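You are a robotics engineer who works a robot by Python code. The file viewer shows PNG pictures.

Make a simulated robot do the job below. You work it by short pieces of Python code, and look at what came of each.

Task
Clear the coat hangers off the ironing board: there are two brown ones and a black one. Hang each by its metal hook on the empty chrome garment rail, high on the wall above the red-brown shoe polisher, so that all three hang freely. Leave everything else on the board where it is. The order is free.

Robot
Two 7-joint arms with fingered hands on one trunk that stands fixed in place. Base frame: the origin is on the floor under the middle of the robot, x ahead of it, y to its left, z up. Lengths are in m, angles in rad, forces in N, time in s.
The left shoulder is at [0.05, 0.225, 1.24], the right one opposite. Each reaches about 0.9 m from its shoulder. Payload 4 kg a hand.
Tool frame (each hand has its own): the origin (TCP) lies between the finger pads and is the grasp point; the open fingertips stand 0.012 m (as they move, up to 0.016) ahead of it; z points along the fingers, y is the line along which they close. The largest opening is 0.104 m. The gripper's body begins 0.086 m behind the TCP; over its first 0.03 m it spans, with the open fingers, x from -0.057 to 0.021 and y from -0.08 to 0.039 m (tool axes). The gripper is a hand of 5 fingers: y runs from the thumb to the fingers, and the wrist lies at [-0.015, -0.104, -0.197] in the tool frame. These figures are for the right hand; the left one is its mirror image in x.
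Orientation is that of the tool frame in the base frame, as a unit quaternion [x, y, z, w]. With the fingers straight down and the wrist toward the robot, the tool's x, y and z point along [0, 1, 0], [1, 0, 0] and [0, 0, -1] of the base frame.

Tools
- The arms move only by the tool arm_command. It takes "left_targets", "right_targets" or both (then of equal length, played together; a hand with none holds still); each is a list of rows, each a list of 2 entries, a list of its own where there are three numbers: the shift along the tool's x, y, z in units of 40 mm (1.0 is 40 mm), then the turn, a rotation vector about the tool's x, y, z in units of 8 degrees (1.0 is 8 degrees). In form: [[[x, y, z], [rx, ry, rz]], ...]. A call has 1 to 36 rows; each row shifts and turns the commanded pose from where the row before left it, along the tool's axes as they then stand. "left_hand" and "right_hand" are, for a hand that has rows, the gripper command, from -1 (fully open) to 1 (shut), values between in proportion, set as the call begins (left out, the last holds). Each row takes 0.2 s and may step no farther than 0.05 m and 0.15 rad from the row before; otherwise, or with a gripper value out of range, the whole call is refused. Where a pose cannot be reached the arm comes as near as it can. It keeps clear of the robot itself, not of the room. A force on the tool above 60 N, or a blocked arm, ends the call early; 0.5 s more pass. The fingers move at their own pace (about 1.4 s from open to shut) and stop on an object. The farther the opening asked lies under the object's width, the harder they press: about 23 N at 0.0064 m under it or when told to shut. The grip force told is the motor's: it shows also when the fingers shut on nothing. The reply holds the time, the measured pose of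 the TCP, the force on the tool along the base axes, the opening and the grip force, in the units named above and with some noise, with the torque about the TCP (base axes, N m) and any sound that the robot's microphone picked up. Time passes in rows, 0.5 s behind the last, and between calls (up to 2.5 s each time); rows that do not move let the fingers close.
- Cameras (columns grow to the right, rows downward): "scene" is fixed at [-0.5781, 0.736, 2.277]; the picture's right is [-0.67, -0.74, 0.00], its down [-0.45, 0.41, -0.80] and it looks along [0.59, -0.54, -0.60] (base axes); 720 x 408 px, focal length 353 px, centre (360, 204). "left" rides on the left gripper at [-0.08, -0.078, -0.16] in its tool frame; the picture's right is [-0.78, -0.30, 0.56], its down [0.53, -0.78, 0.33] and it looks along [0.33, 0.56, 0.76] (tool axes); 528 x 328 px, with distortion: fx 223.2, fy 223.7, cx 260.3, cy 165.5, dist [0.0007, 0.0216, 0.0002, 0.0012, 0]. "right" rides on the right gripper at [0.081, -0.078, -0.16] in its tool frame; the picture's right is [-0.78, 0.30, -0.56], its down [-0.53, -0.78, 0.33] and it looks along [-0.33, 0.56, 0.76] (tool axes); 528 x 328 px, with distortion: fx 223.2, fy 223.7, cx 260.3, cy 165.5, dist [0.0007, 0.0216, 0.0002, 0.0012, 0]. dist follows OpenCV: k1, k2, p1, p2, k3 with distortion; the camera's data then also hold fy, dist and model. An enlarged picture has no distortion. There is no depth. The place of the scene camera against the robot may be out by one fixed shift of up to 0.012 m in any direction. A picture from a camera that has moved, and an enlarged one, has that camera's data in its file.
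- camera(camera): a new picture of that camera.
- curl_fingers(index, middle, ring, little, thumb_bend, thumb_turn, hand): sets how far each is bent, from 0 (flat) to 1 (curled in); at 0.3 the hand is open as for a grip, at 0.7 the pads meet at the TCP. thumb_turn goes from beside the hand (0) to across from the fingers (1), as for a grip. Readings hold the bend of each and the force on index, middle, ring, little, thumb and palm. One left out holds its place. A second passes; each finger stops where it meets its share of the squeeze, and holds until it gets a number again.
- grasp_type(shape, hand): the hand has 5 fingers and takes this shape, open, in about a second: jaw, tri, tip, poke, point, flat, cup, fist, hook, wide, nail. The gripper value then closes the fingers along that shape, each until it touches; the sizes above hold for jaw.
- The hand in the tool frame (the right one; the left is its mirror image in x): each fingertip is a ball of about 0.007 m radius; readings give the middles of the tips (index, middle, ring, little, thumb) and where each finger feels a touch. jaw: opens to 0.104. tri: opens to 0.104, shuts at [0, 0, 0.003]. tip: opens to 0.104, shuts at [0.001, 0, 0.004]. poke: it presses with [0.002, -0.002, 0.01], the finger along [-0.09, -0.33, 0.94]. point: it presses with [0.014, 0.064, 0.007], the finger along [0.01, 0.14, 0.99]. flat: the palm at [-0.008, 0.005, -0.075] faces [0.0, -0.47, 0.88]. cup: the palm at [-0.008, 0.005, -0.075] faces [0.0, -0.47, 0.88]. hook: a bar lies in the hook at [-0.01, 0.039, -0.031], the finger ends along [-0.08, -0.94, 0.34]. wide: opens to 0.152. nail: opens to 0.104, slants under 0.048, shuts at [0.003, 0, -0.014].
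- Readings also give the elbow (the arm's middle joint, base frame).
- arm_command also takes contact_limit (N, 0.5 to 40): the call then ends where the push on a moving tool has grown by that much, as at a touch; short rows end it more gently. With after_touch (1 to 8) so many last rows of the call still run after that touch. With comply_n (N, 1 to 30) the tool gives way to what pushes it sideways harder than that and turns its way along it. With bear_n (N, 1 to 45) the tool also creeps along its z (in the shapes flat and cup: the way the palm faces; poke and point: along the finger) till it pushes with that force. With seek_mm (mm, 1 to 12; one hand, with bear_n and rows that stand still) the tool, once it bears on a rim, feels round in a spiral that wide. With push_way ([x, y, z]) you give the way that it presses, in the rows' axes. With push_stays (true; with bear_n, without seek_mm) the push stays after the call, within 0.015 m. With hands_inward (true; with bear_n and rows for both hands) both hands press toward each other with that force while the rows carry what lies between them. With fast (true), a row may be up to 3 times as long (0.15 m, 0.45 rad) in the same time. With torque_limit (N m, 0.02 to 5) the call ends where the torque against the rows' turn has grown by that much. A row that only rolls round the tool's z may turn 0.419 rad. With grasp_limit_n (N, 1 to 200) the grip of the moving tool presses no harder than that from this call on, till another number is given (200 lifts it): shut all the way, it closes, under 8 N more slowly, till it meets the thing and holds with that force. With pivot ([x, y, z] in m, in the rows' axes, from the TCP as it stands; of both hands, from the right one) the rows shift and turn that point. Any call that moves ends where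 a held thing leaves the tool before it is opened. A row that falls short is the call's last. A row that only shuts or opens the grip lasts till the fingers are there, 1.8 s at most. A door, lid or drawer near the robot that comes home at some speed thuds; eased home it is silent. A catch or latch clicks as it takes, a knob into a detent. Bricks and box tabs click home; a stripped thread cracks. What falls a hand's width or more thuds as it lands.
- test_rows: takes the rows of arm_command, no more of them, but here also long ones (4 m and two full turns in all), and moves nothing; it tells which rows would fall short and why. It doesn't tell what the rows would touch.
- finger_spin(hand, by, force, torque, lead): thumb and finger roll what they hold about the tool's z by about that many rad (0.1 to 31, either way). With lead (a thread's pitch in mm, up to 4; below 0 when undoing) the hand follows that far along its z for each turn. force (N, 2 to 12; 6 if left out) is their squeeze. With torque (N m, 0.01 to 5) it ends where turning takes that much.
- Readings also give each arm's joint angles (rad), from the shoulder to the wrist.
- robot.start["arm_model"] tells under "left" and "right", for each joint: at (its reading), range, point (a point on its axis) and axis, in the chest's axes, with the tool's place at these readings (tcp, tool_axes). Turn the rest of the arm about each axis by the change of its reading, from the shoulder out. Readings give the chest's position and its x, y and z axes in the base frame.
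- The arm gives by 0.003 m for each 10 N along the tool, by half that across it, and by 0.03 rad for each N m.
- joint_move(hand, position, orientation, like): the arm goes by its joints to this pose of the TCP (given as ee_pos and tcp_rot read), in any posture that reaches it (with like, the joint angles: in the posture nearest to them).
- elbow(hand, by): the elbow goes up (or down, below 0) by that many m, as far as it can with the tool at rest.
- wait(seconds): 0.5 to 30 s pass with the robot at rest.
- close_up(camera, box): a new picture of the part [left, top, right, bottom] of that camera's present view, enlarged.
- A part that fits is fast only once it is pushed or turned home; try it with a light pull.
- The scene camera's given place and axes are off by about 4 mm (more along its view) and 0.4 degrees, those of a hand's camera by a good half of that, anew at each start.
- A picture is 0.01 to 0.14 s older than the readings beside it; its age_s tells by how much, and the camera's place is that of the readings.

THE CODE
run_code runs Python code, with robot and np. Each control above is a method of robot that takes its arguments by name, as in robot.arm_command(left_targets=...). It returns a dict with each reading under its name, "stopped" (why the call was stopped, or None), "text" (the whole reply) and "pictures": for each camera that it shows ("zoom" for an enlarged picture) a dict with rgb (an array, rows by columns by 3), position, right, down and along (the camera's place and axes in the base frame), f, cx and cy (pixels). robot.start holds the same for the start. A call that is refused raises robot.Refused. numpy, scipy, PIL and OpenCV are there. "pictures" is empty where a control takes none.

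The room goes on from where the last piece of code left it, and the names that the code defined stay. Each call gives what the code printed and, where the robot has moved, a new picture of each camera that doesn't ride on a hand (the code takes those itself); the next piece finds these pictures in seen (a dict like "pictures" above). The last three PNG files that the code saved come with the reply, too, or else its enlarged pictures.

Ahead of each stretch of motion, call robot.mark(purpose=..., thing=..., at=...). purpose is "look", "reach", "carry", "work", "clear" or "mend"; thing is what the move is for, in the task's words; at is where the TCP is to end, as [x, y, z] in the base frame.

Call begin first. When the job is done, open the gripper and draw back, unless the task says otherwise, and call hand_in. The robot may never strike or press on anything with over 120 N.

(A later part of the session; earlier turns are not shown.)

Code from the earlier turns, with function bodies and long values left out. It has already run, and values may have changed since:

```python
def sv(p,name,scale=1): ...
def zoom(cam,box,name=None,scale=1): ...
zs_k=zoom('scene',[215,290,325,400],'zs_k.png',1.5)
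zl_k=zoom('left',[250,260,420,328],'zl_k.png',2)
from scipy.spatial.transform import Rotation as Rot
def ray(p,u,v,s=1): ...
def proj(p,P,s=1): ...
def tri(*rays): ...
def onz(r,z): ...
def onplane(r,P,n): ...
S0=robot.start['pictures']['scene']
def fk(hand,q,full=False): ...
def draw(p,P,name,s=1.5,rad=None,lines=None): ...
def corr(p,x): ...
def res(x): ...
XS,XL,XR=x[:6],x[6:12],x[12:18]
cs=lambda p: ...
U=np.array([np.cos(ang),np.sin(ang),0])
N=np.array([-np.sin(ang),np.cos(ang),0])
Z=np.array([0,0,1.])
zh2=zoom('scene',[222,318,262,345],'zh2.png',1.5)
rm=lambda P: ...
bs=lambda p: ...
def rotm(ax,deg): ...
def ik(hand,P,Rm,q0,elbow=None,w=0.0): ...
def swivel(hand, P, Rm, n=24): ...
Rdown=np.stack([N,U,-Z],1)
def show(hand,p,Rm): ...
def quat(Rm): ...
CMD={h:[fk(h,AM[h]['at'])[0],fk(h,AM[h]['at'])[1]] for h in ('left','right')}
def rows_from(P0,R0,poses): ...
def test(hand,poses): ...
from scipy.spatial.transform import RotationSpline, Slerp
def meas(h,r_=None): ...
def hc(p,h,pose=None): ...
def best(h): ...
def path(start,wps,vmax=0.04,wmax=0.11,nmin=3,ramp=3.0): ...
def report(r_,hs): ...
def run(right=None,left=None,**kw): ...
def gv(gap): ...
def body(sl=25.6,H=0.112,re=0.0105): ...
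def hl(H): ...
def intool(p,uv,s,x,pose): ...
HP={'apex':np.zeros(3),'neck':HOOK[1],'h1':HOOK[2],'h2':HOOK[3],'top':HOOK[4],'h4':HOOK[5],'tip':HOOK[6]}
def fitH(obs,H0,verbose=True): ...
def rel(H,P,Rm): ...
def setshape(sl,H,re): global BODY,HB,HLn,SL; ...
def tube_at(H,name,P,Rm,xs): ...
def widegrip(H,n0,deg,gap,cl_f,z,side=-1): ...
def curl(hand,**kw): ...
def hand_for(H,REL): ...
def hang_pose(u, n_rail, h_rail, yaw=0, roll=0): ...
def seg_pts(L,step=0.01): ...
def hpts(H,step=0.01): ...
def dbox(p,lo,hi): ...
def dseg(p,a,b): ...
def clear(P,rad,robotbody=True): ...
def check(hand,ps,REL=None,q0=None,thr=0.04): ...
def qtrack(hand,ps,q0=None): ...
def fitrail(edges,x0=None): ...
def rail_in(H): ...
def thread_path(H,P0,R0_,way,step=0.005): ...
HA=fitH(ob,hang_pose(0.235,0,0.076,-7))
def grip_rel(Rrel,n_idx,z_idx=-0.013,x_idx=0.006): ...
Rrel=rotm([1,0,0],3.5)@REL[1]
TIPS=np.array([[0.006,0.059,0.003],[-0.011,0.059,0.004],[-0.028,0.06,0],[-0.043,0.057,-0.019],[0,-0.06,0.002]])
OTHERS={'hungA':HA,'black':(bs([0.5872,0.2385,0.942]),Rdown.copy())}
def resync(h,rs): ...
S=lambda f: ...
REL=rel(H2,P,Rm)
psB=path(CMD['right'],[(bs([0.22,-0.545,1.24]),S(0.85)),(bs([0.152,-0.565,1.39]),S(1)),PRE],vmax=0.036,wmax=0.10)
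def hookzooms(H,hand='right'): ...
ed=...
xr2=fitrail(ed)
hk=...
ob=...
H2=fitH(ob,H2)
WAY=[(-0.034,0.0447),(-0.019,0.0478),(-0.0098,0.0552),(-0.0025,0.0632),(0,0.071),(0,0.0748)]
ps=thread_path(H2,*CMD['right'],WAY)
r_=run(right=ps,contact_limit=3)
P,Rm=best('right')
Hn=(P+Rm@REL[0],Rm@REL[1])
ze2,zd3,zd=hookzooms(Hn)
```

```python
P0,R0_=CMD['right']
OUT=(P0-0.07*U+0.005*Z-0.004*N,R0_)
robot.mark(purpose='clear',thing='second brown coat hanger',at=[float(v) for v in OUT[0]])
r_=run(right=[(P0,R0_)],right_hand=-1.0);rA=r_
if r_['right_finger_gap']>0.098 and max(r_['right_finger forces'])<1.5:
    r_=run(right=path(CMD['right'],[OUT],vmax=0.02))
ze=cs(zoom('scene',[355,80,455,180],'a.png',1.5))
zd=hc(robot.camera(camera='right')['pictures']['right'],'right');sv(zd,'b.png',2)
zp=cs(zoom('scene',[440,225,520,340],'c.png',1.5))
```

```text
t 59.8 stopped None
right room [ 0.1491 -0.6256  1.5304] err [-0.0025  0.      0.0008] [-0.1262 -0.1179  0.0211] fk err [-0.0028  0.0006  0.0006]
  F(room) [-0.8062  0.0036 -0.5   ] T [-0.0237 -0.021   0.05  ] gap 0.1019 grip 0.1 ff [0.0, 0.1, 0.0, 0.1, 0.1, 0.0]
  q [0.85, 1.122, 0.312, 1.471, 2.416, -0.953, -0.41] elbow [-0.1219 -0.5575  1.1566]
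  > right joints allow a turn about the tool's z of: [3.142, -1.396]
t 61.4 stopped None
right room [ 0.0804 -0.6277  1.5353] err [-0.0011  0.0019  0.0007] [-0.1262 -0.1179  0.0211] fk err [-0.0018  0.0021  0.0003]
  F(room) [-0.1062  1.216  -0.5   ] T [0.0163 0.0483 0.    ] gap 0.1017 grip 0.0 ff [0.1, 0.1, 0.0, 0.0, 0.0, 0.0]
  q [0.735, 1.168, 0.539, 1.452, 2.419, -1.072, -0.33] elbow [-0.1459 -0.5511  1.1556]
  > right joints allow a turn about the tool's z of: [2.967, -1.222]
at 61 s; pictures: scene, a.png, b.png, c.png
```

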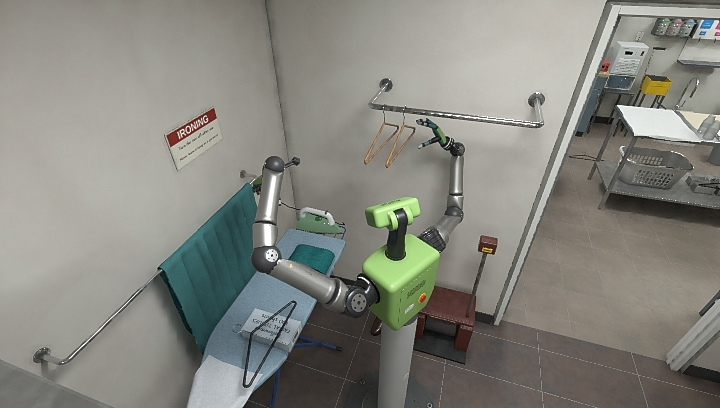

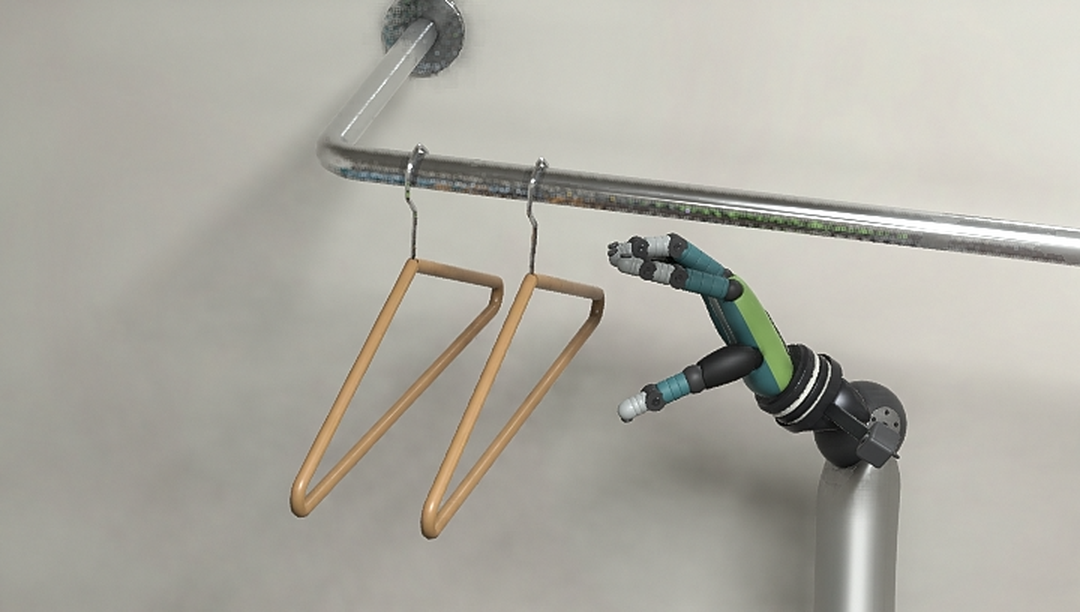

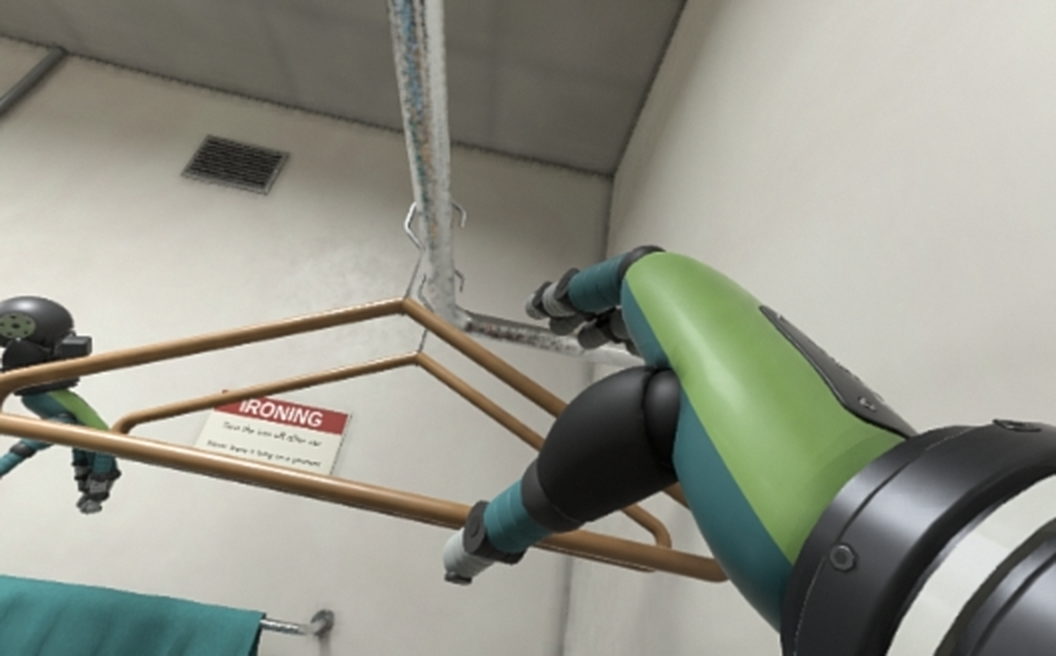

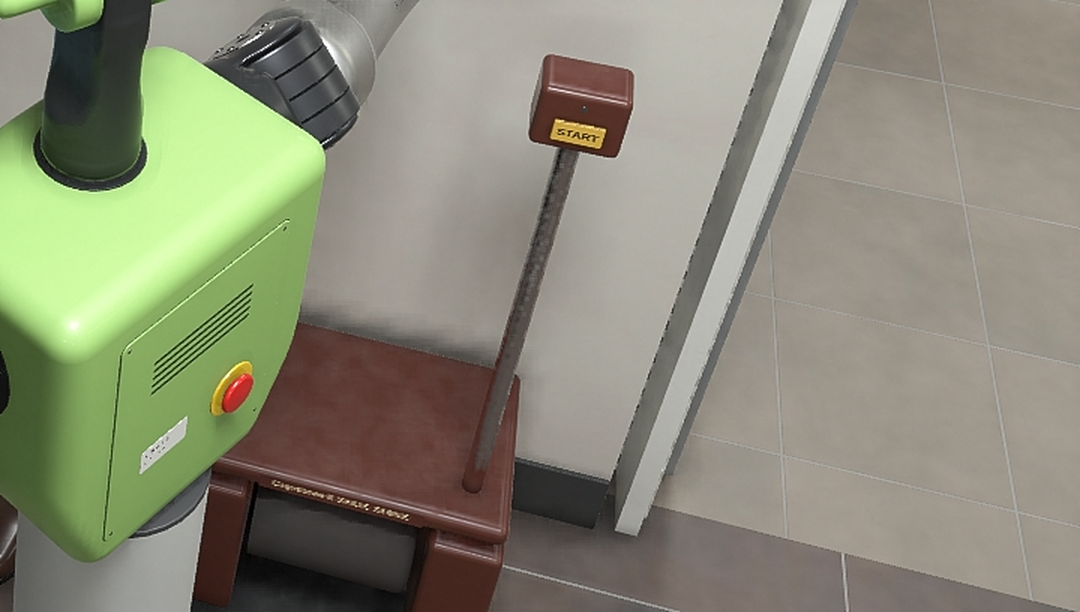

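```python
resync('right',[r_])
ob=[(zd,2,'apex',(405,305)),(zd,2,'shP',(100,363)),(zd,2,'shM',(540,395)),(zd,2,'bar',(50,434)),(zd,2,'bar',(440,510)),(zd,2,'bar',(690,565)),(zd,2,'h1',(406,224)),(zd,2,'tip',(462,225)),
(ze,1.5,'apex',(532,281)),(ze,1.5,'neck',(534,224)),(ze,1.5,'top',(542,160)),(ze,1.5,'shP',(470,415)),(ze,1.5,'bar',(500,447)),(ze,1.5,'endM',(598,305)),(ze,1.5,'endP',(429,526))]
HBr=fitH(ob,hang_pose(0.145,0,0.076,-6))
ob=[(cs(zs_k),1.5,'apex',(438,239)),(cs(zs_k),1.5,'endM',(676,67)),(cs(zs_k),1.5,'endP',(408,535)),(cs(zs_k),1.5,'bar',(600,237)),(cs(zs_k),1.5,'bar',(470,452)),(cs(zs_k),1.5,'shP',(410,420)),(cs(zs_k),1.5,'shM',(600,115)),
(cs(zh2),1.5,'neck',(557,287)),(cs(zh2),1.5,'tip',(510,163)),(cs(zh2),1.5,'h1',(437,337)),(cs(zh2),1.5,'top',(341,211)),
(corr(zl_k,XL),2,'endM',(826,527)),(corr(zl_k,XL),2,'tip',(241,569)),(corr(zl_k,XL),2,'shM',(600,605)),(corr(zl_k,XL),2,'bar',(815,645)),(corr(zl_k,XL),2,'top',(181,556))]
H3=fitH(ob,OTHERS['black'])
M_=np.diag([-1.,1,1])
RELR=grip_rel(Rrel,-0.077); RELL=(M_@RELR[0],M_@RELR[1]@M_)
H3f=(bs([0.5872,0.2385,0.941]),Rdown.copy())
G3,RG3=hand_for(H3f,RELL);print(rm(G3),rm(G3+(TIPS*[-1,1,1])@RG3.T))
PG3=(G3-0.06*RG3[:,2],RG3)
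HO=(bs([0.56,-0.21,1.10]),rotm(Z,-8)@rotm(N,-22)@Rdown);print(rm(HO[1].T))
LO=hand_for(HO,RELL);RO=hand_for(HO,RELR);RPRE=(RO[0]-0.09*RO[1][:,2],RO[1])
print(rm(LO[0]),rm(RO[0]),rm(RPRE[0]))
OTHERS={'hungA':HA,'hungB':HBr,'black':H3f}
sl_=Slerp([0,1],Rot.from_matrix([CMD['left'][1],RG3]))
psL=path(CMD['left'],[(PG3[0]+0.13*Z+0.01*N+0.01*U,S(0.85)),PG3],vmax=0.036,wmax=0.1)
qL=check('left',psL)
sl_=Slerp([0,1],Rot.from_matrix([CMD['right'][1],RO[1]]))
psR=path(CMD['right'],[(bs([0.075,-0.60,1.39]),S(0.08)),(bs([0.27,-0.50,1.24]),S(0.6)),RPRE],vmax=0.042,wmax=0.11)
qR=check('right',psR)
OTHERS.pop('black')
sl_=Slerp([0,1],Rot.from_matrix([RG3,LO[1]]))
psL2=path((G3,RG3),[(G3+0.06*Z,S(0.05)),(bs([0.50,0.15,1.07]),S(0.5)),LO],vmax=0.036)
check('left',psL2,RELL,qL)
print(len(psL),len(psR));t_=test('left',psL);t_=test('right',psR)
```

```text
apex [ 0.1443 -0.5501  1.6061] n [0.1037 0.9945 0.0152] h [-0.0069 -0.0146  0.9999] rms mm 0.79 max 1.82
apex [0.5865 0.2383 0.9405] n [0.0019 0.9998 0.0184] h [ 1.     -0.002   0.0042] rms mm 1.09 max 4.28
[0.5139 0.3066 0.9323] [[0.5727 0.3099 0.925 ]
 [0.5691 0.3231 0.9149]
 [0.5665 0.3393 0.9088]
 [0.5607 0.3616 0.9167]
 [0.4553 0.2955 0.9389]]
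[[ 0.1392  0.9903 -0.    ]
 [ 0.9182 -0.129   0.3746]
 [ 0.371  -0.0521 -0.9272]]
[ 0.5054 -0.1335  1.0645] [ 0.4865 -0.2684  1.0645] [ 0.4535 -0.3149  1.1341]
0 tcp [ 0.58 -0.06  1.44] el [0.41 0.27 1.46] q [ 2.5  0.7 -1.8  1.4  1.8 -1.6  0.7]
1 tcp [ 0.58 -0.04  1.43] el [0.41 0.29 1.45] q [ 2.5  0.8 -1.8  1.5  1.8 -1.6  0.7]
2 tcp [ 0.57 -0.01  1.42] el [0.4  0.33 1.44] q [ 2.6  0.9 -1.8  1.6  1.8 -1.6  0.7]
3 tcp [0.57 0.02 1.4 ] el [0.4  0.35 1.41] q [ 2.6  1.  -1.8  1.6  1.8 -1.6  0.8]
4 tcp [0.57 0.05 1.39] el [0.39 0.38 1.39] q [ 2.6  1.1 -1.8  1.7  1.8 -1.6  0.8]
5 tcp [0.56 0.09 1.38] el [0.38 0.41 1.37] q [ 2.6  1.2 -1.8  1.8  1.7 -1.7  0.8]
6 tcp [0.56 0.12 1.36] el [0.37 0.43 1.34] q [ 2.6  1.3 -1.8  1.8  1.7 -1.7  0.8]
7 tcp [0.56 0.15 1.34] el [0.36 0.45 1.31] q [ 2.7  1.4 -1.8  1.9  1.7 -1.7  0.8]
8 tcp [0.55 0.18 1.33] el [0.35 0.46 1.28] q [ 2.7  1.5 -1.8  1.9  1.7 -1.7  0.8]
9 tcp [0.55 0.21 1.31] el [0.34 0.47 1.25] q [ 2.7  1.6 -1.8  1.9  1.7 -1.8  0.8]
10 tcp [0.55 0.24 1.29] el [0.32 0.48 1.21] q [ 2.7  1.7 -1.8  2.   1.6 -1.8  0.7]
11 tcp [0.54 0.26 1.27] el [0.31 0.48 1.18] q [ 2.7  1.8 -1.7  2.   1.6 -1.8  0.7]
12 tcp [0.54 0.29 1.24] el [0.29 0.48 1.15] q [ 2.7  1.9 -1.7  2.   1.6 -1.8  0.7]
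13 tcp [0.54 0.31 1.22] el [0.27 0.48 1.12] q [ 2.7  2.  -1.7  2.   1.5 -1.8  0.6]
14 tcp [0.53 0.33 1.19] el [0.25 0.48 1.1 ] q [ 2.7  2.1 -1.7  2.   1.5 -1.8  0.6]
15 tcp [0.53 0.34 1.15] el [0.23 0.47 1.07] q [ 2.7  2.2 -1.7  2.   1.5 -1.8  0.6]
16 tcp [0.53 0.35 1.12] el [0.21 0.46 1.05] q [ 2.6  2.3 -1.8  2.   1.4 -1.8  0.5]
17 tcp [0.52 0.35 1.09] el [0.19 0.45 1.03] q [ 2.6  2.4 -1.8  2.   1.4 -1.7  0.5]
18 tcp [0.52 0.35 1.05] el [0.17 0.43 1.01] q [ 2.6  2.5 -1.8  2.   1.3 -1.7  0.5]
19 tcp [0.52 0.35 1.02] el [0.15 0.42 1.  ] q [ 2.6  2.5 -1.9  2.1  1.3 -1.6  0.5]
20 tcp [0.52 0.34 0.99] el [0.12 0.44 1.02] q [ 2.5  2.5 -1.9  2.   1.3 -1.4  0.5] hand-black 0.027
21 tcp [0.52 0.34 0.98] el [0.11 0.45 1.03] q [ 2.4  2.5 -2.   2.   1.4 -1.3  0.5] hand-black 0.018
0 tcp [ 0.08 -0.63  1.52] el [-0.15 -0.55  1.14] q [ 0.7  1.1  0.6  1.5  2.4 -1.1 -0.3] hand-hungB 0.023
1 tcp [ 0.07 -0.62  1.49] el [-0.14 -0.54  1.12] q [ 0.6  1.1  0.7  1.5  2.4 -1.1 -0.3] hand-hungB 0.029
2 tcp [ 0.07 -0.61  1.45] el [-0.14 -0.53  1.09] q [ 0.5  1.   0.8  1.6  2.3 -1.2 -0.3] hand-hungB 0.031
3 tcp [ 0.07 -0.61  1.41] el [-0.13 -0.51  1.05] q [ 0.4  0.9  0.9  1.7  2.3 -1.2 -0.3]
4 tcp [ 0.08 -0.6   1.38] el [-0.14 -0.49  1.03] q [ 0.3  0.8  0.9  1.7  2.3 -1.2 -0.3]
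5 tcp [ 0.1  -0.58  1.34] el [-0.14 -0.48  1.01] q [ 0.2  0.8  0.9  1.8  2.2 -1.2 -0.3]
6 tcp [ 0.13 -0.57  1.32] el [-0.15 -0.47  1.01] q [ 0.2  0.8  0.9  1.9  2.1 -1.2 -0.2]
7 tcp [ 0.16 -0.56  1.29] el [-0.15 -0.47  1.01] q [ 0.2  0.8  0.8  1.9  2.1 -1.2 -0.2]
8 tcp [ 0.2  -0.54  1.28] el [-0.16 -0.47  1.02] q [ 0.1  0.8  0.7  2.   2.  -1.1 -0.1]
9 tcp [ 0.23 -0.52  1.26] el [-0.17 -0.48  1.03] q [ 0.2  0.9  0.6  2.   1.9 -1.  -0. ]
10 tcp [ 0.26 -0.5   1.24] el [-0.16 -0.5   1.05] q [ 0.2  0.9  0.4  2.1  1.8 -1.   0.1]
11 tcp [ 0.3  -0.48  1.23] el [-0.15 -0.51  1.06] q [ 0.3  1.   0.2  2.1  1.7 -0.9  0.2]
12 tcp [ 0.33 -0.46  1.21] el [-0.13 -0.52  1.07] q [ 0.4  1.   0.1  2.1  1.6 -0.9  0.4]
13 tcp [ 0.35 -0.43  1.2 ] el [-0.1  -0.52  1.06] q [ 0.5  0.9 -0.1  2.1  1.4 -1.   0.5]
14 tcp [ 0.38 -0.4   1.18] el [-0.06 -0.52  1.06] q [ 0.6  0.8 -0.2  2.1  1.3 -1.   0.6]
15 tcp [ 0.41 -0.38  1.16] el [-0.03 -0.51  1.05] q [ 0.7  0.7 -0.3  2.1  1.1 -1.1  0.7]
16 tcp [ 0.43 -0.35  1.15] el [ 0.01 -0.5   1.05] q [ 0.8  0.6 -0.4  2.1  1.  -1.2  0.8]
17 tcp [ 0.45 -0.33  1.14] el [ 0.03 -0.49  1.04] q [ 0.8  0.6 -0.5  2.   1.  -1.2  0.8]
18 tcp [ 0.45 -0.31  1.13] el [ 0.04 -0.49  1.04] q [ 0.8  0.6 -0.5  2.   1.  -1.2  0.9]
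0 tcp [0.51 0.31 0.94] el [0.09 0.45 1.04] q [ 2.3  2.5 -2.1  2.1  1.3 -1.1  0.5] hand-board 0.035 H-box 0.010
1 tcp [0.51 0.31 0.97] el [0.1  0.46 1.05] q [ 2.3  2.5 -2.   2.1  1.3 -1.2  0.6] H-box 0.033
2 tcp [0.51 0.3  1.  ] el [0.1  0.46 1.06] q [ 2.3  2.5 -2.   2.2  1.4 -1.2  0.6]
3 tcp [0.51 0.28 1.03] el [0.11 0.47 1.06] q [ 2.3  2.5 -1.9  2.2  1.4 -1.2  0.7]
4 tcp [0.51 0.25 1.05] el [0.12 0.47 1.06] q [ 2.3  2.4 -2.   2.3  1.3 -1.2  0.8]
5 tcp [0.5  0.22 1.06] el [0.13 0.47 1.06] q [ 2.3  2.4 -2.   2.4  1.3 -1.2  0.9]
6 tcp [0.5  0.18 1.06] el [0.15 0.47 1.06] q [ 2.4  2.4 -2.1  2.5  1.2 -1.2  1. ]
7 tcp [0.5  0.15 1.07] el [0.18 0.47 1.06] q [ 2.5  2.3 -2.2  2.5  1.1 -1.2  1.1] IKFAIL 0.009
8 tcp [0.5  0.11 1.07] el [0.22 0.45 1.04] q [ 2.7  2.3 -2.3  2.5  1.1 -1.3  1.1] IKFAIL 0.016
9 tcp [0.5  0.08 1.08] el [0.25 0.44 1.04] q [ 2.8  2.2 -2.5  2.5  1.  -1.3  1.2] IKFAIL 0.022
10 tcp [0.5  0.04 1.08] el [0.3  0.48 1.17] q [ 2.6  1.8 -2.5  2.5  0.9 -1.   1.6] IKFAIL 0.025
11 tcp [0.5  0.01 1.08] el [0.36 0.46 1.25] q [ 2.4  1.5 -2.5  2.5  0.7 -0.9  2. ] IKFAIL 0.026
12 tcp [ 0.5  -0.03  1.07] el [0.4  0.41 1.29] q [ 2.2  1.3 -2.3  2.5  0.5 -1.   2.2] IKFAIL 0.023
13 tcp [ 0.5  -0.06  1.07] el [0.44 0.37 1.29] q [ 2.   1.2 -2.2  2.5  0.4 -1.2  2.4] IKFAIL 0.015
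14 tcp [ 0.5  -0.1   1.07] el [0.47 0.32 1.29] q [ 1.9  1.  -2.1  2.5  0.3 -1.3  2.5]
15 tcp [ 0.5  -0.12  1.07] el [0.48 0.29 1.3 ] q [ 1.9  0.9 -2.1  2.4  0.3 -1.3  2.6]
16 tcp [ 0.51 -0.13  1.06] el [0.48 0.28 1.3 ] q [ 1.9  0.9 -2.1  2.4  0.3 -1.3  2.6]
22 19
every row is in reach
left fingertips at the last pose, as now bent (base frame): [[0.324, 0.584, 0.975], [0.315, 0.594, 0.965], [0.305, 0.607, 0.958], [0.289, 0.623, 0.966], [0.231, 0.514, 0.988]]
every row is in reach
right fingertips at the last pose, as now bent (base frame): [[0.604, -0.029, 1.149], [0.61, -0.041, 1.139], [0.615, -0.056, 1.132], [0.617, -0.079, 1.137], [0.494, -0.059, 1.119]]
at 61 s; pictures: scene
```

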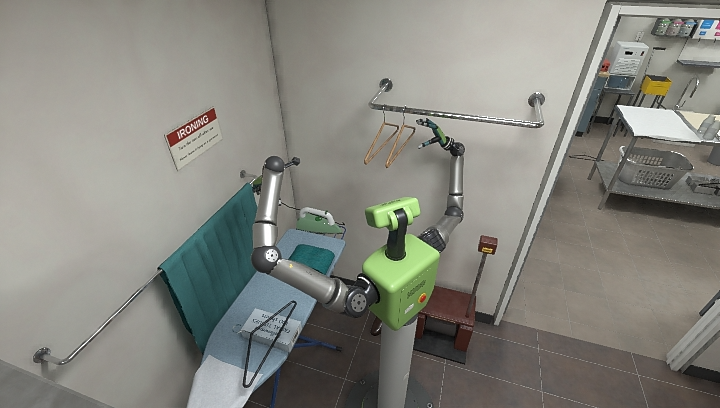

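```python
show('left',rm(G3),RG3)
HO=(bs([0.60,-0.21,1.07]),rotm(Z,-12)@rotm(N,-20)@Rdown)
LO=hand_for(HO,RELL);RO=hand_for(HO,RELR);RPRE=(RO[0]-0.09*RO[1][:,2],RO[1])
show('left',rm(LO[0]),LO[1])
sl_=Slerp([0,1],Rot.from_matrix([CMD['left'][1],RG3]))
for mids in ([([0.58,0.05,1.16],0.3),([0.54,0.29,1.07],0.85)],[([0.58,0.1,1.15],0.1),([0.54,0.31,1.07],0.7)],[([0.6,0.1,1.2],0.6),([0.55,0.32,1.08],1.0)]):
    ps=path(CMD['left'],[(bs(m),S(f)) for m,f in mids]+[PG3],vmax=0.036,wmax=0.1);Q,e=qtrack('left',ps)
    print(len(ps),e,np.abs(np.diff(Q,axis=0)).max());print(np.round(Q[::4],2),Q[-1])
```

```text
left [0.5139 0.3066 0.9323] D 0.379
    -90.0 [ 1.36  0.25  1.94  2.08 -0.74 -1.95 -1.41] [0.49 0.1  1.16]
    0.0 [ 0.06  0.19  1.27  2.08  0.76 -1.93  0.06] [0.22 0.23 0.9 ]
    30.0 [-0.36  0.36  1.1   2.08  1.06 -1.56  0.34] [0.13 0.34 0.94]
    60.0 [-0.79  0.58  1.01  2.08  1.27 -1.14  0.53] [0.09 0.45 1.03]
    90.0 [ 1.86  2.33 -2.1   2.08  1.44 -0.69  0.65] [0.1  0.51 1.16]
    120.0 [ 1.21  2.14 -1.87  2.08  1.67 -0.22  0.67] [0.17 0.52 1.3 ]
    150.0 [ 0.36  2.11 -1.43  2.08  1.49  0.25  1.09] [0.26 0.47 1.39]
    180.0 [-0.38  2.25 -1.1   2.08  1.71  0.71  1.12] [0.37 0.37 1.43]
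left [ 0.5497 -0.1297  1.0367] D 0.323
    0.0 [ 0.24 -0.01 -0.03  2.27  0.06 -1.47  0.7 ] [0.24 0.12 0.91]
    30.0 [ 0.32  0.45 -0.3   2.27  0.2  -1.41  1.19] [0.33 0.24 0.94]
    60.0 [ 0.6   0.85 -0.72  2.27  0.29 -1.29  1.67] [0.41 0.32 1.05]
    90.0 [ 1.34  1.05 -1.59  2.27  0.31 -1.15  2.17] [0.46 0.33 1.2 ]
    120.0 [ 2.06  0.84 -2.44  2.27  0.25 -1.01  2.7 ] [0.47 0.28 1.34]
22 8.067444326804361e-07 0.12929546514346058
[[ 2.51  0.67 -1.79  1.36  1.8  -1.59  0.66]
 [ 2.44  0.88 -1.85  1.69  1.7  -1.45  0.86]
 [ 2.34  1.16 -1.96  2.02  1.49 -1.29  1.03]
 [ 2.31  1.61 -2.    2.2   1.36 -1.27  1.01]
 [ 2.31  2.08 -1.88  2.19  1.41 -1.35  0.79]
 [ 2.28  2.43 -1.92  2.08  1.42 -1.26  0.57]] [ 2.2851  2.4963 -1.9627  2.0476  1.4073 -1.2138  0.5101]
22 7.512940837321578e-07 0.12442076212278219
[[ 2.51  0.67 -1.79  1.36  1.8  -1.59  0.66]
 [ 2.45  0.89 -1.85  1.69  1.7  -1.46  0.78]
 [ 2.36  1.19 -1.95  2.01  1.52 -1.33  0.82]
 [ 2.33  1.63 -1.99  2.17  1.39 -1.31  0.71]
 [ 2.34  2.08 -1.87  2.14  1.43 -1.4   0.53]
 [ 2.33  2.43 -1.91  2.07  1.41 -1.31  0.5 ]] [ 2.3326  2.5121 -1.9632  2.0476  1.3859 -1.2568  0.502 ]
21 8.987271241897109e-07 0.11822448351324288
[[ 2.51  0.67 -1.79  1.36  1.8  -1.59  0.66]
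 [ 2.46  0.95 -1.85  1.7   1.7  -1.46  0.91]
 [ 2.41  1.34 -1.94  2.    1.52 -1.34  1.11]
 [ 2.4   1.8  -1.93  2.1   1.44 -1.37  1.03]
 [ 2.37  2.19 -1.82  2.05  1.46 -1.42  0.78]
 [ 2.34  2.49 -1.95  2.05  1.39 -1.28  0.52]] [ 2.3404  2.5148 -1.9632  2.0476  1.3824 -1.2639  0.5006]
at 61 s; pictures: none, as the robot has not moved
```

```python
RPRE=(RO[0]-0.11*RO[1][:,2],RO[1])
OTHERS={'hungA':HA,'hungB':HBr,'black':H3f}
sl_=Slerp([0,1],Rot.from_matrix([CMD['left'][1],RG3]))
psL=path(CMD['left'],[(bs([0.54,0.30,1.13]),S(0.85)),PG3],vmax=0.036,wmax=0.1)
Q,e=qtrack('left',psL);print(len(psL),e,Q[-1])
sl_=Slerp([0,1],Rot.from_matrix([CMD['right'][1],RO[1]]))
psR=path(CMD['right'],[(bs([0.075,-0.60,1.39]),S(0.08)),(bs([0.28,-0.50,1.24]),S(0.6)),RPRE],vmax=0.042,wmax=0.11)
n=max(len(psL),len(psR));print(len(psR))
t1=test('left',psL);t2=test('right',psR)
OTHERS.pop('black')
sl_=Slerp([0,1],Rot.from_matrix([RG3,LO[1]]))
psL2=path((G3,RG3),[(G3+0.055*Z+0.005*U,S(0.03)),(bs([0.56,0.17,1.025]),S(0.4)),LO],vmax=0.036)
check('left',psL2,RELL,Q[-1])
if 'every row' in t1['text'] and 'every row' in t2['text']:
    robot.mark(purpose='reach',thing='black coat hanger',at=[float(v) for v in G3])
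    r_=run(right=psR,left=psL)
    print(r_['left_fingertips'])
    zd=hc(zoom('left',[170,40,500,328]),'left')
    draw(zd,G3+np.array(r_['left_fingertips'])@RG3.T,'a.png',2,rad=[0.007]*5,lines=hl(H3f))
    zk=cs(zoom('scene',[205,280,315,400],'b.png',1.5))
```

```text
21 1.338538062511554e-06 [ 2.4023  2.5356 -1.9624  2.0476  1.354  -1.3204  0.4886]
20
every row is in reach
left fingertips at the last pose, as now bent (base frame): [[0.325, 0.584, 0.974], [0.316, 0.594, 0.964], [0.305, 0.607, 0.958], [0.289, 0.623, 0.966], [0.232, 0.514, 0.988]]
every row is in reach
right fingertips at the last pose, as now bent (base frame): [[0.629, -0.021, 1.136], [0.634, -0.033, 1.125], [0.638, -0.049, 1.118], [0.638, -0.073, 1.124], [0.516, -0.043, 1.109]]
0 tcp [0.51 0.31 0.94] el [0.09 0.45 1.04] q [ 2.3  2.5 -2.1  2.1  1.3 -1.1  0.5] hand-board 0.035 H-box 0.010
1 tcp [0.52 0.31 0.97] el [0.1  0.46 1.05] q [ 2.3  2.5 -2.1  2.1  1.3 -1.2  0.6] H-box 0.032
2 tcp [0.52 0.3  1.  ] el [0.11 0.47 1.06] q [ 2.3  2.5 -2.   2.1  1.3 -1.2  0.6]
3 tcp [0.53 0.27 1.02] el [0.13 0.47 1.06] q [ 2.3  2.4 -2.   2.2  1.3 -1.2  0.7]
4 tcp [0.54 0.24 1.02] el [0.15 0.47 1.06] q [ 2.4  2.4 -2.1  2.2  1.3 -1.2  0.8]
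5 tcp [0.55 0.21 1.02] el [0.17 0.47 1.06] q [ 2.4  2.3 -2.2  2.3  1.2 -1.1  0.9]
6 tcp [0.56 0.18 1.02] el [0.19 0.47 1.06] q [ 2.5  2.3 -2.3  2.3  1.1 -1.1  1. ]
7 tcp [0.56 0.14 1.03] el [0.22 0.47 1.07] q [ 2.6  2.2 -2.4  2.3  1.  -1.1  1.1]
8 tcp [0.57 0.11 1.03] el [0.25 0.48 1.1 ] q [ 2.6  2.1 -2.5  2.3  0.9 -1.   1.3]
9 tcp [0.57 0.07 1.03] el [0.29 0.49 1.17] q [ 2.4  1.8 -2.5  2.3  0.7 -0.8  1.6]
10 tcp [0.57 0.04 1.03] el [0.34 0.47 1.22] q [ 2.3  1.6 -2.5  2.3  0.6 -0.8  1.9]
11 tcp [0.57 0.01 1.03] el [0.38 0.44 1.26] q [ 2.2  1.4 -2.5  2.3  0.4 -0.8  2.2]
12 tcp [ 0.57 -0.03  1.03] el [0.41 0.41 1.28] q [ 2.1  1.3 -2.4  2.3  0.3 -0.8  2.3]
13 tcp [ 0.56 -0.06  1.03] el [0.44 0.37 1.3 ] q [ 2.   1.2 -2.4  2.3  0.3 -0.9  2.4]
14 tcp [ 0.56 -0.1   1.03] el [0.46 0.33 1.3 ] q [ 2.   1.  -2.3  2.3  0.3 -1.   2.5]
15 tcp [ 0.55 -0.12  1.04] el [0.47 0.31 1.31] q [ 2.   1.  -2.3  2.3  0.3 -1.   2.6]
16 tcp [ 0.55 -0.13  1.04] el [0.48 0.3  1.31] q [ 1.9  0.9 -2.3  2.3  0.3 -1.   2.6]
t 66.1 stopped None
right room [ 0.4799 -0.3189  1.1212] err [-0.0003 -0.0015 -0.0018] [ 0.0463  0.156  -0.1147] fk err [-0.0001 -0.0003 -0.0013]
  F(room) [-0.3036 -1.3258 -0.2   ] T [-0.0187 -0.0123  0.02  ] gap 0.1018 grip 0.1 ff [0.1, 0.0, 0.0, 0.0, 0.1, 0.0]
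  q [0.887, 0.56, -0.654, 1.953, 0.902, -1.168, 0.965] elbow [ 0.0542 -0.4945  1.0583]
left room [0.516  0.3388 0.9813] err [ 0.0009 -0.0016 -0.0006] [-0.0029  0.2696  0.2786] fk err [ 0.001  -0.0015 -0.0001]
  F(room) [ 0.033  -0.9428  1.    ] T [-0.0037  0.0137 -0.01  ] gap 0.1036 grip 0.1 ff [0.0, 0.1, 0.0, 0.0, 0.0, 0.0]
  q [2.311, 2.503, -1.967, 2.051, 1.391, -1.232, 0.506] elbow [0.1005 0.4635 1.0504]
  > left joints allow a turn about the tool's z of: [3.316, -2.618]
  > right joints allow a turn about the tool's z of: [2.269, -3.491]
[[-0.0064, 0.0581, 0.0024], [0.0104, 0.0595, 0.004], [0.028, 0.0602, 0.0007], [0.0423, 0.0571, -0.0191], [0.0, -0.0595, 0.0017]]
at 66 s; pictures: scene, a.png, b.png
```

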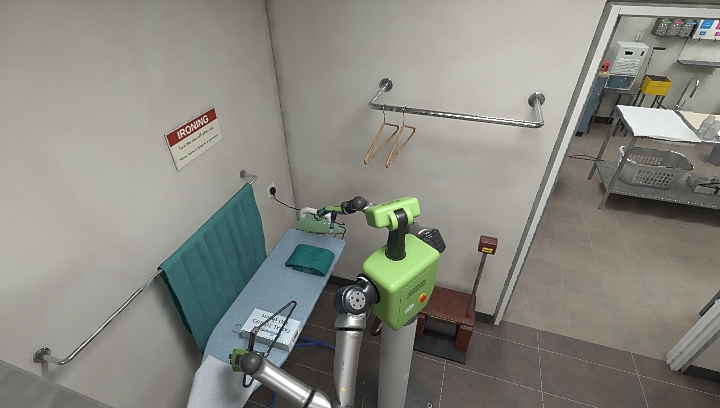

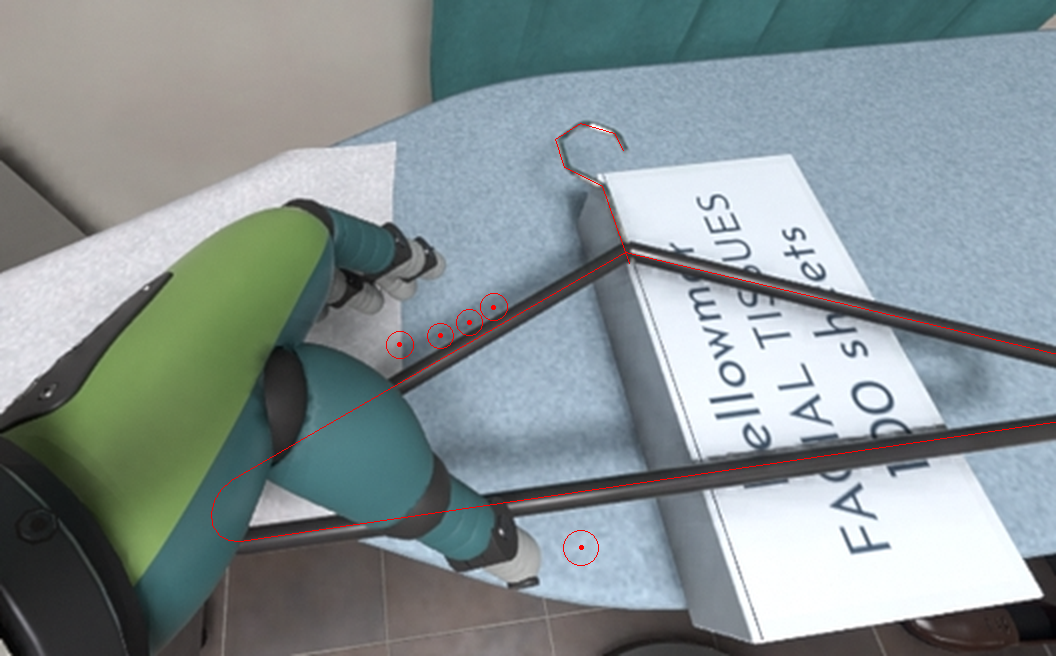

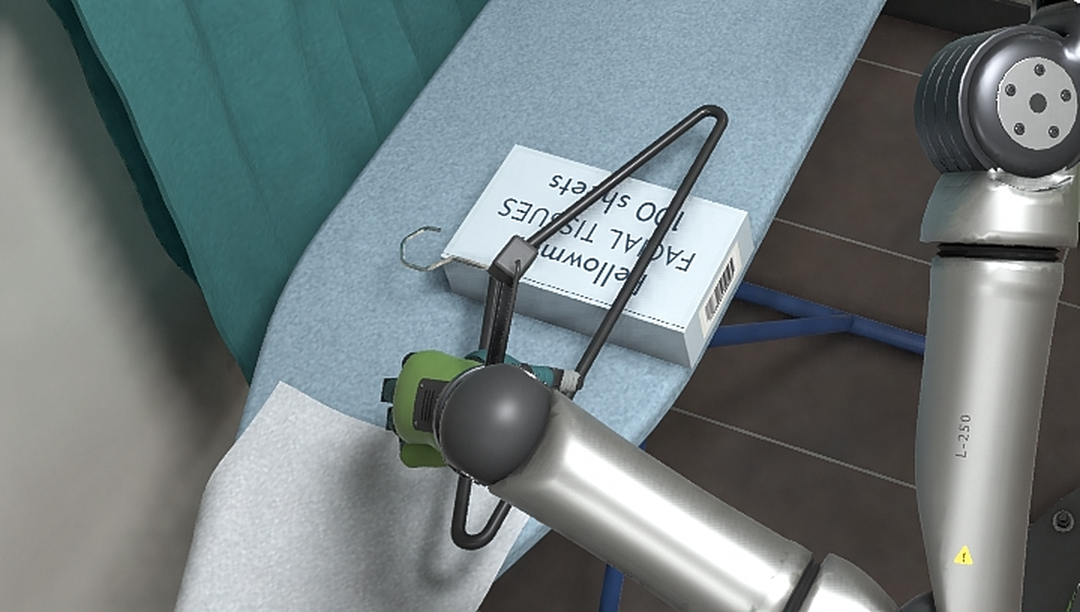

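```python
ob=[(zd,2,'apex',(629,252)),(zd,2,'neck',(604,186)),(zd,2,'tip',(626,151)),(zd,2,'h1',(567,168)),(zd,2,'top',(584,123)),(zd,2,'shP',(420,371)),(zd,2,'shM',(1040,353)),(zd,2,'bar',(1040,431)),(zd,2,'bar',(600,492)),(zd,2,'bar',(300,533)),
(zk,1.5,'endM',(713,111)),(zk,1.5,'endP',(471,542)),(zk,1.5,'tip',(441,232)),(zk,1.5,'top',(404,240)),(zk,1.5,'bar',(620,304)),(zk,1.5,'shM',(600,193))]
H3=fitH(ob,H3f)
print(tube_at(H3,'shP',G3,RG3,[-0.006,0.011]),tube_at(H3,'bar',G3,RG3,[0]))
H3g=(H3[0]*[1,1,0]+0.9415*Z,Rdown.copy());G3,RG3=hand_for(H3g,RELL);G3=G3+0.001*N
print(tube_at(H3,'shP',G3,RG3,[-0.006,0.011]),tube_at(H3,'bar',G3,RG3,[0]))
t_=test('left',path(CMD['left'],[(G3,RG3)],vmax=0.016,ramp=2))
r_=run(left=path(CMD['left'],[(G3,RG3)],vmax=0.016,ramp=2))
if r_['stopped'] is None and max(r_['left_finger forces'])<0.6:
    r_=run(left=[(G3,RG3)]*8,left_hand=1.0,grasp_limit_n=15)
print(r_['left_fingertips'],r_['left_bend'])
zd=hc(robot.camera(camera='left')['pictures']['left'],'left')
draw(zd,None,'a.png',2,lines=hl(H3))
```

```text
apex [0.5858 0.2382 0.9422] n [0.0056 0.9999 0.0157] h [ 1.     -0.0056  0.0017] rms mm 0.56 max 1.52
[[-0.006   0.0371 -0.0156]
 [ 0.011   0.0321 -0.0264]] [[ 0.     -0.0398 -0.0064]]
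[[-0.006   0.0382 -0.0152]
 [ 0.011   0.0333 -0.026 ]] [[ 0.     -0.0384 -0.0061]]
every row is in reach
left fingertips at the last pose, as now bent (base frame): [[0.339, 0.554, 0.925], [0.33, 0.564, 0.915], [0.32, 0.577, 0.909], [0.303, 0.593, 0.917], [0.246, 0.484, 0.939]]
t 67.6 stopped None
left room [0.5115 0.3084 0.9323] err [-0.001   0.001  -0.0005] [-0.1295  0.2935  0.2052] fk err [-0.     -0.0007 -0.0006]
  F(room) [ 0.483  -0.1634 -0.1   ] T [-0.0073  0.0273  0.01  ] gap 0.1036 grip 0.0 ff [0.3, 0.0, 0.0, 0.1, 0.0, 0.1]
  q [2.077, 2.429, -2.135, 2.084, 1.367, -0.871, 0.604] elbow [0.0877 0.4876 1.1068]
  > left joints allow a turn about the tool's z of: [2.443, -2.618]
t 70.3 stopped None
left room [0.5112 0.3083 0.9323] err [-0.0013  0.0009 -0.0005] [-0.1295  0.2935  0.2052] fk err [-0.0005 -0.0008 -0.0009]
  F(room) [-0.183  0.683  0.6  ] T [-0.031   0.0063  0.    ] gap 0.0749 grip 14.3 ff [8.3, 3.6, 0.0, 0.0, 12.9, 0.0]
  q [2.077, 2.429, -2.135, 2.084, 1.368, -0.873, 0.602] elbow [0.0877 0.4876 1.1068]
  > left_touch: [[-0.0074, 0.0449, -0.0113], [0.0083, 0.039, -0.0167], -, -, [-0.0009, -0.0431, -0.0018]]
  > left joints allow a turn about the tool's z of: [2.443, -2.618]
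[[-0.0063, 0.0485, 0.0043], [0.0109, 0.0268, 0.003], [0.0276, 0.0336, -0.0003], [0.0413, 0.0346, -0.0121], [0.0003, -0.0473, 0.0044]] [0.38, 0.55, 0.5, 0.5, 0.36, 0.99]
at 70 s; pictures: scene, a.png
```

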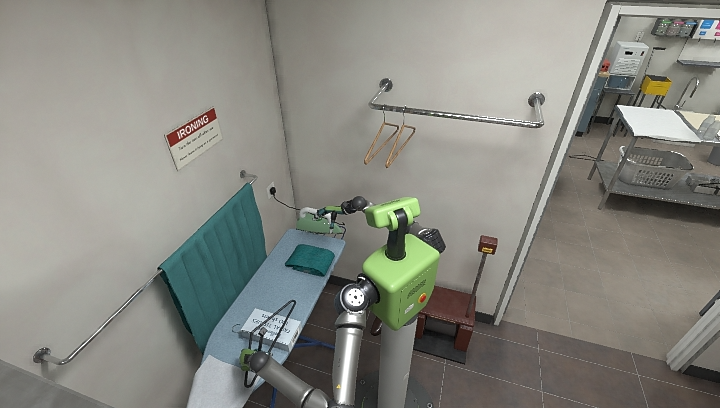

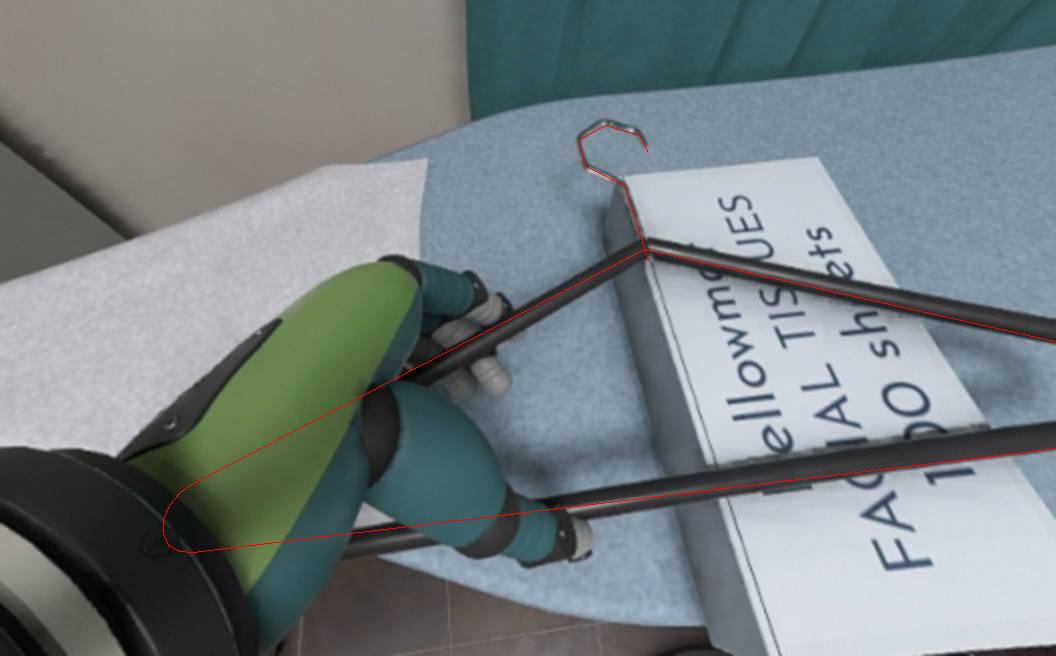

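```python
r_=curl('left',middle=0.66,ring=0.70,little=0.72)
ff=r_['left_finger forces']
if ff[0]>3 and ff[4]>6 and ff[2]+ff[3]>1.5:
    robot.mark(purpose='carry',thing='black coat hanger',at=[float(v) for v in LO[0]])
    sl_=Slerp([0,1],Rot.from_matrix([RG3,LO[1]]))
    r_=run(left=path(CMD['left'],[(G3+0.045*Z+0.003*U,S(0.02)),(G3+0.08*Z+0.012*U-0.02*N,S(0.12))],vmax=0.025))
    print(r_['left_fingertips'],r_['left_bend'])
zd=hc(robot.camera(camera='left')['pictures']['left'],'left');sv(zd,'a.png',2)
zk=cs(zoom('scene',[205,270,315,400],'b.png',1.5))
```

```text
t 71.3 stopped None
left room [0.5114 0.3083 0.932 ] err [-0.0011  0.001  -0.0008] [-0.1474  0.214   0.3259] fk err [-0.0004 -0.0006 -0.0009]
  F(room) [ 0.5062 -0.5232 -0.3   ] T [-0.0073  0.0273  0.01  ] gap 0.0814 grip 14.8 ff [6.2, 3.4, 0.0, 5.8, 14.7, 0.1]
  q [2.077, 2.429, -2.135, 2.084, 1.367, -0.873, 0.602] elbow [0.0877 0.4876 1.1068]
  > left_touch: [[-0.0081, 0.0451, -0.0108], [0.0094, 0.0367, -0.0185], -, [0.0469, 0.022, -0.0413], [-0.0036, -0.0437, -0.0017]]
[[-0.0046, 0.047, 0.0047], [0.0117, 0.025, 0.005], [0.029, 0.0209, 0.0026], [0.0437, 0.0183, -0.0107], [-0.0015, -0.0486, 0.0035]] [0.39, 0.56, 0.59, 0.63, 0.39, 0.98]
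t 73.0 stopped None
left room [0.5256 0.2881 1.0134] err [0.0011 0.0008 0.0006] [ 0.0597  0.0466 -0.1218] fk err [ 0.0012  0.0004 -0.0002]
  F(room) [-0.7062  0.1768  0.1   ] T [ 0.0583  0.001  -0.03  ] gap 0.0815 grip 15.4 ff [6.4, 3.7, 0.0, 5.4, 14.4, 0.0]
  q [1.902, 2.316, -1.895, 2.168, 1.478, -0.874, 0.735] elbow [0.1104 0.5085 1.1628]
  > left_touch: [[-0.0082, 0.0445, -0.011], [0.0084, 0.0368, -0.0182], -, [0.049, 0.0223, -0.0459], [-0.0037, -0.0442, -0.001]]
  > left joints allow a turn about the tool's z of: [3.491, -2.443]
[[-0.0052, 0.0477, 0.0036], [0.0117, 0.025, 0.005], [0.0292, 0.0198, 0.0019], [0.044, 0.0168, -0.0113], [-0.0015, -0.0486, 0.0035]] [0.39, 0.56, 0.59, 0.63, 0.39, 0.98]
at 73 s; pictures: scene, a.png, b.png
```

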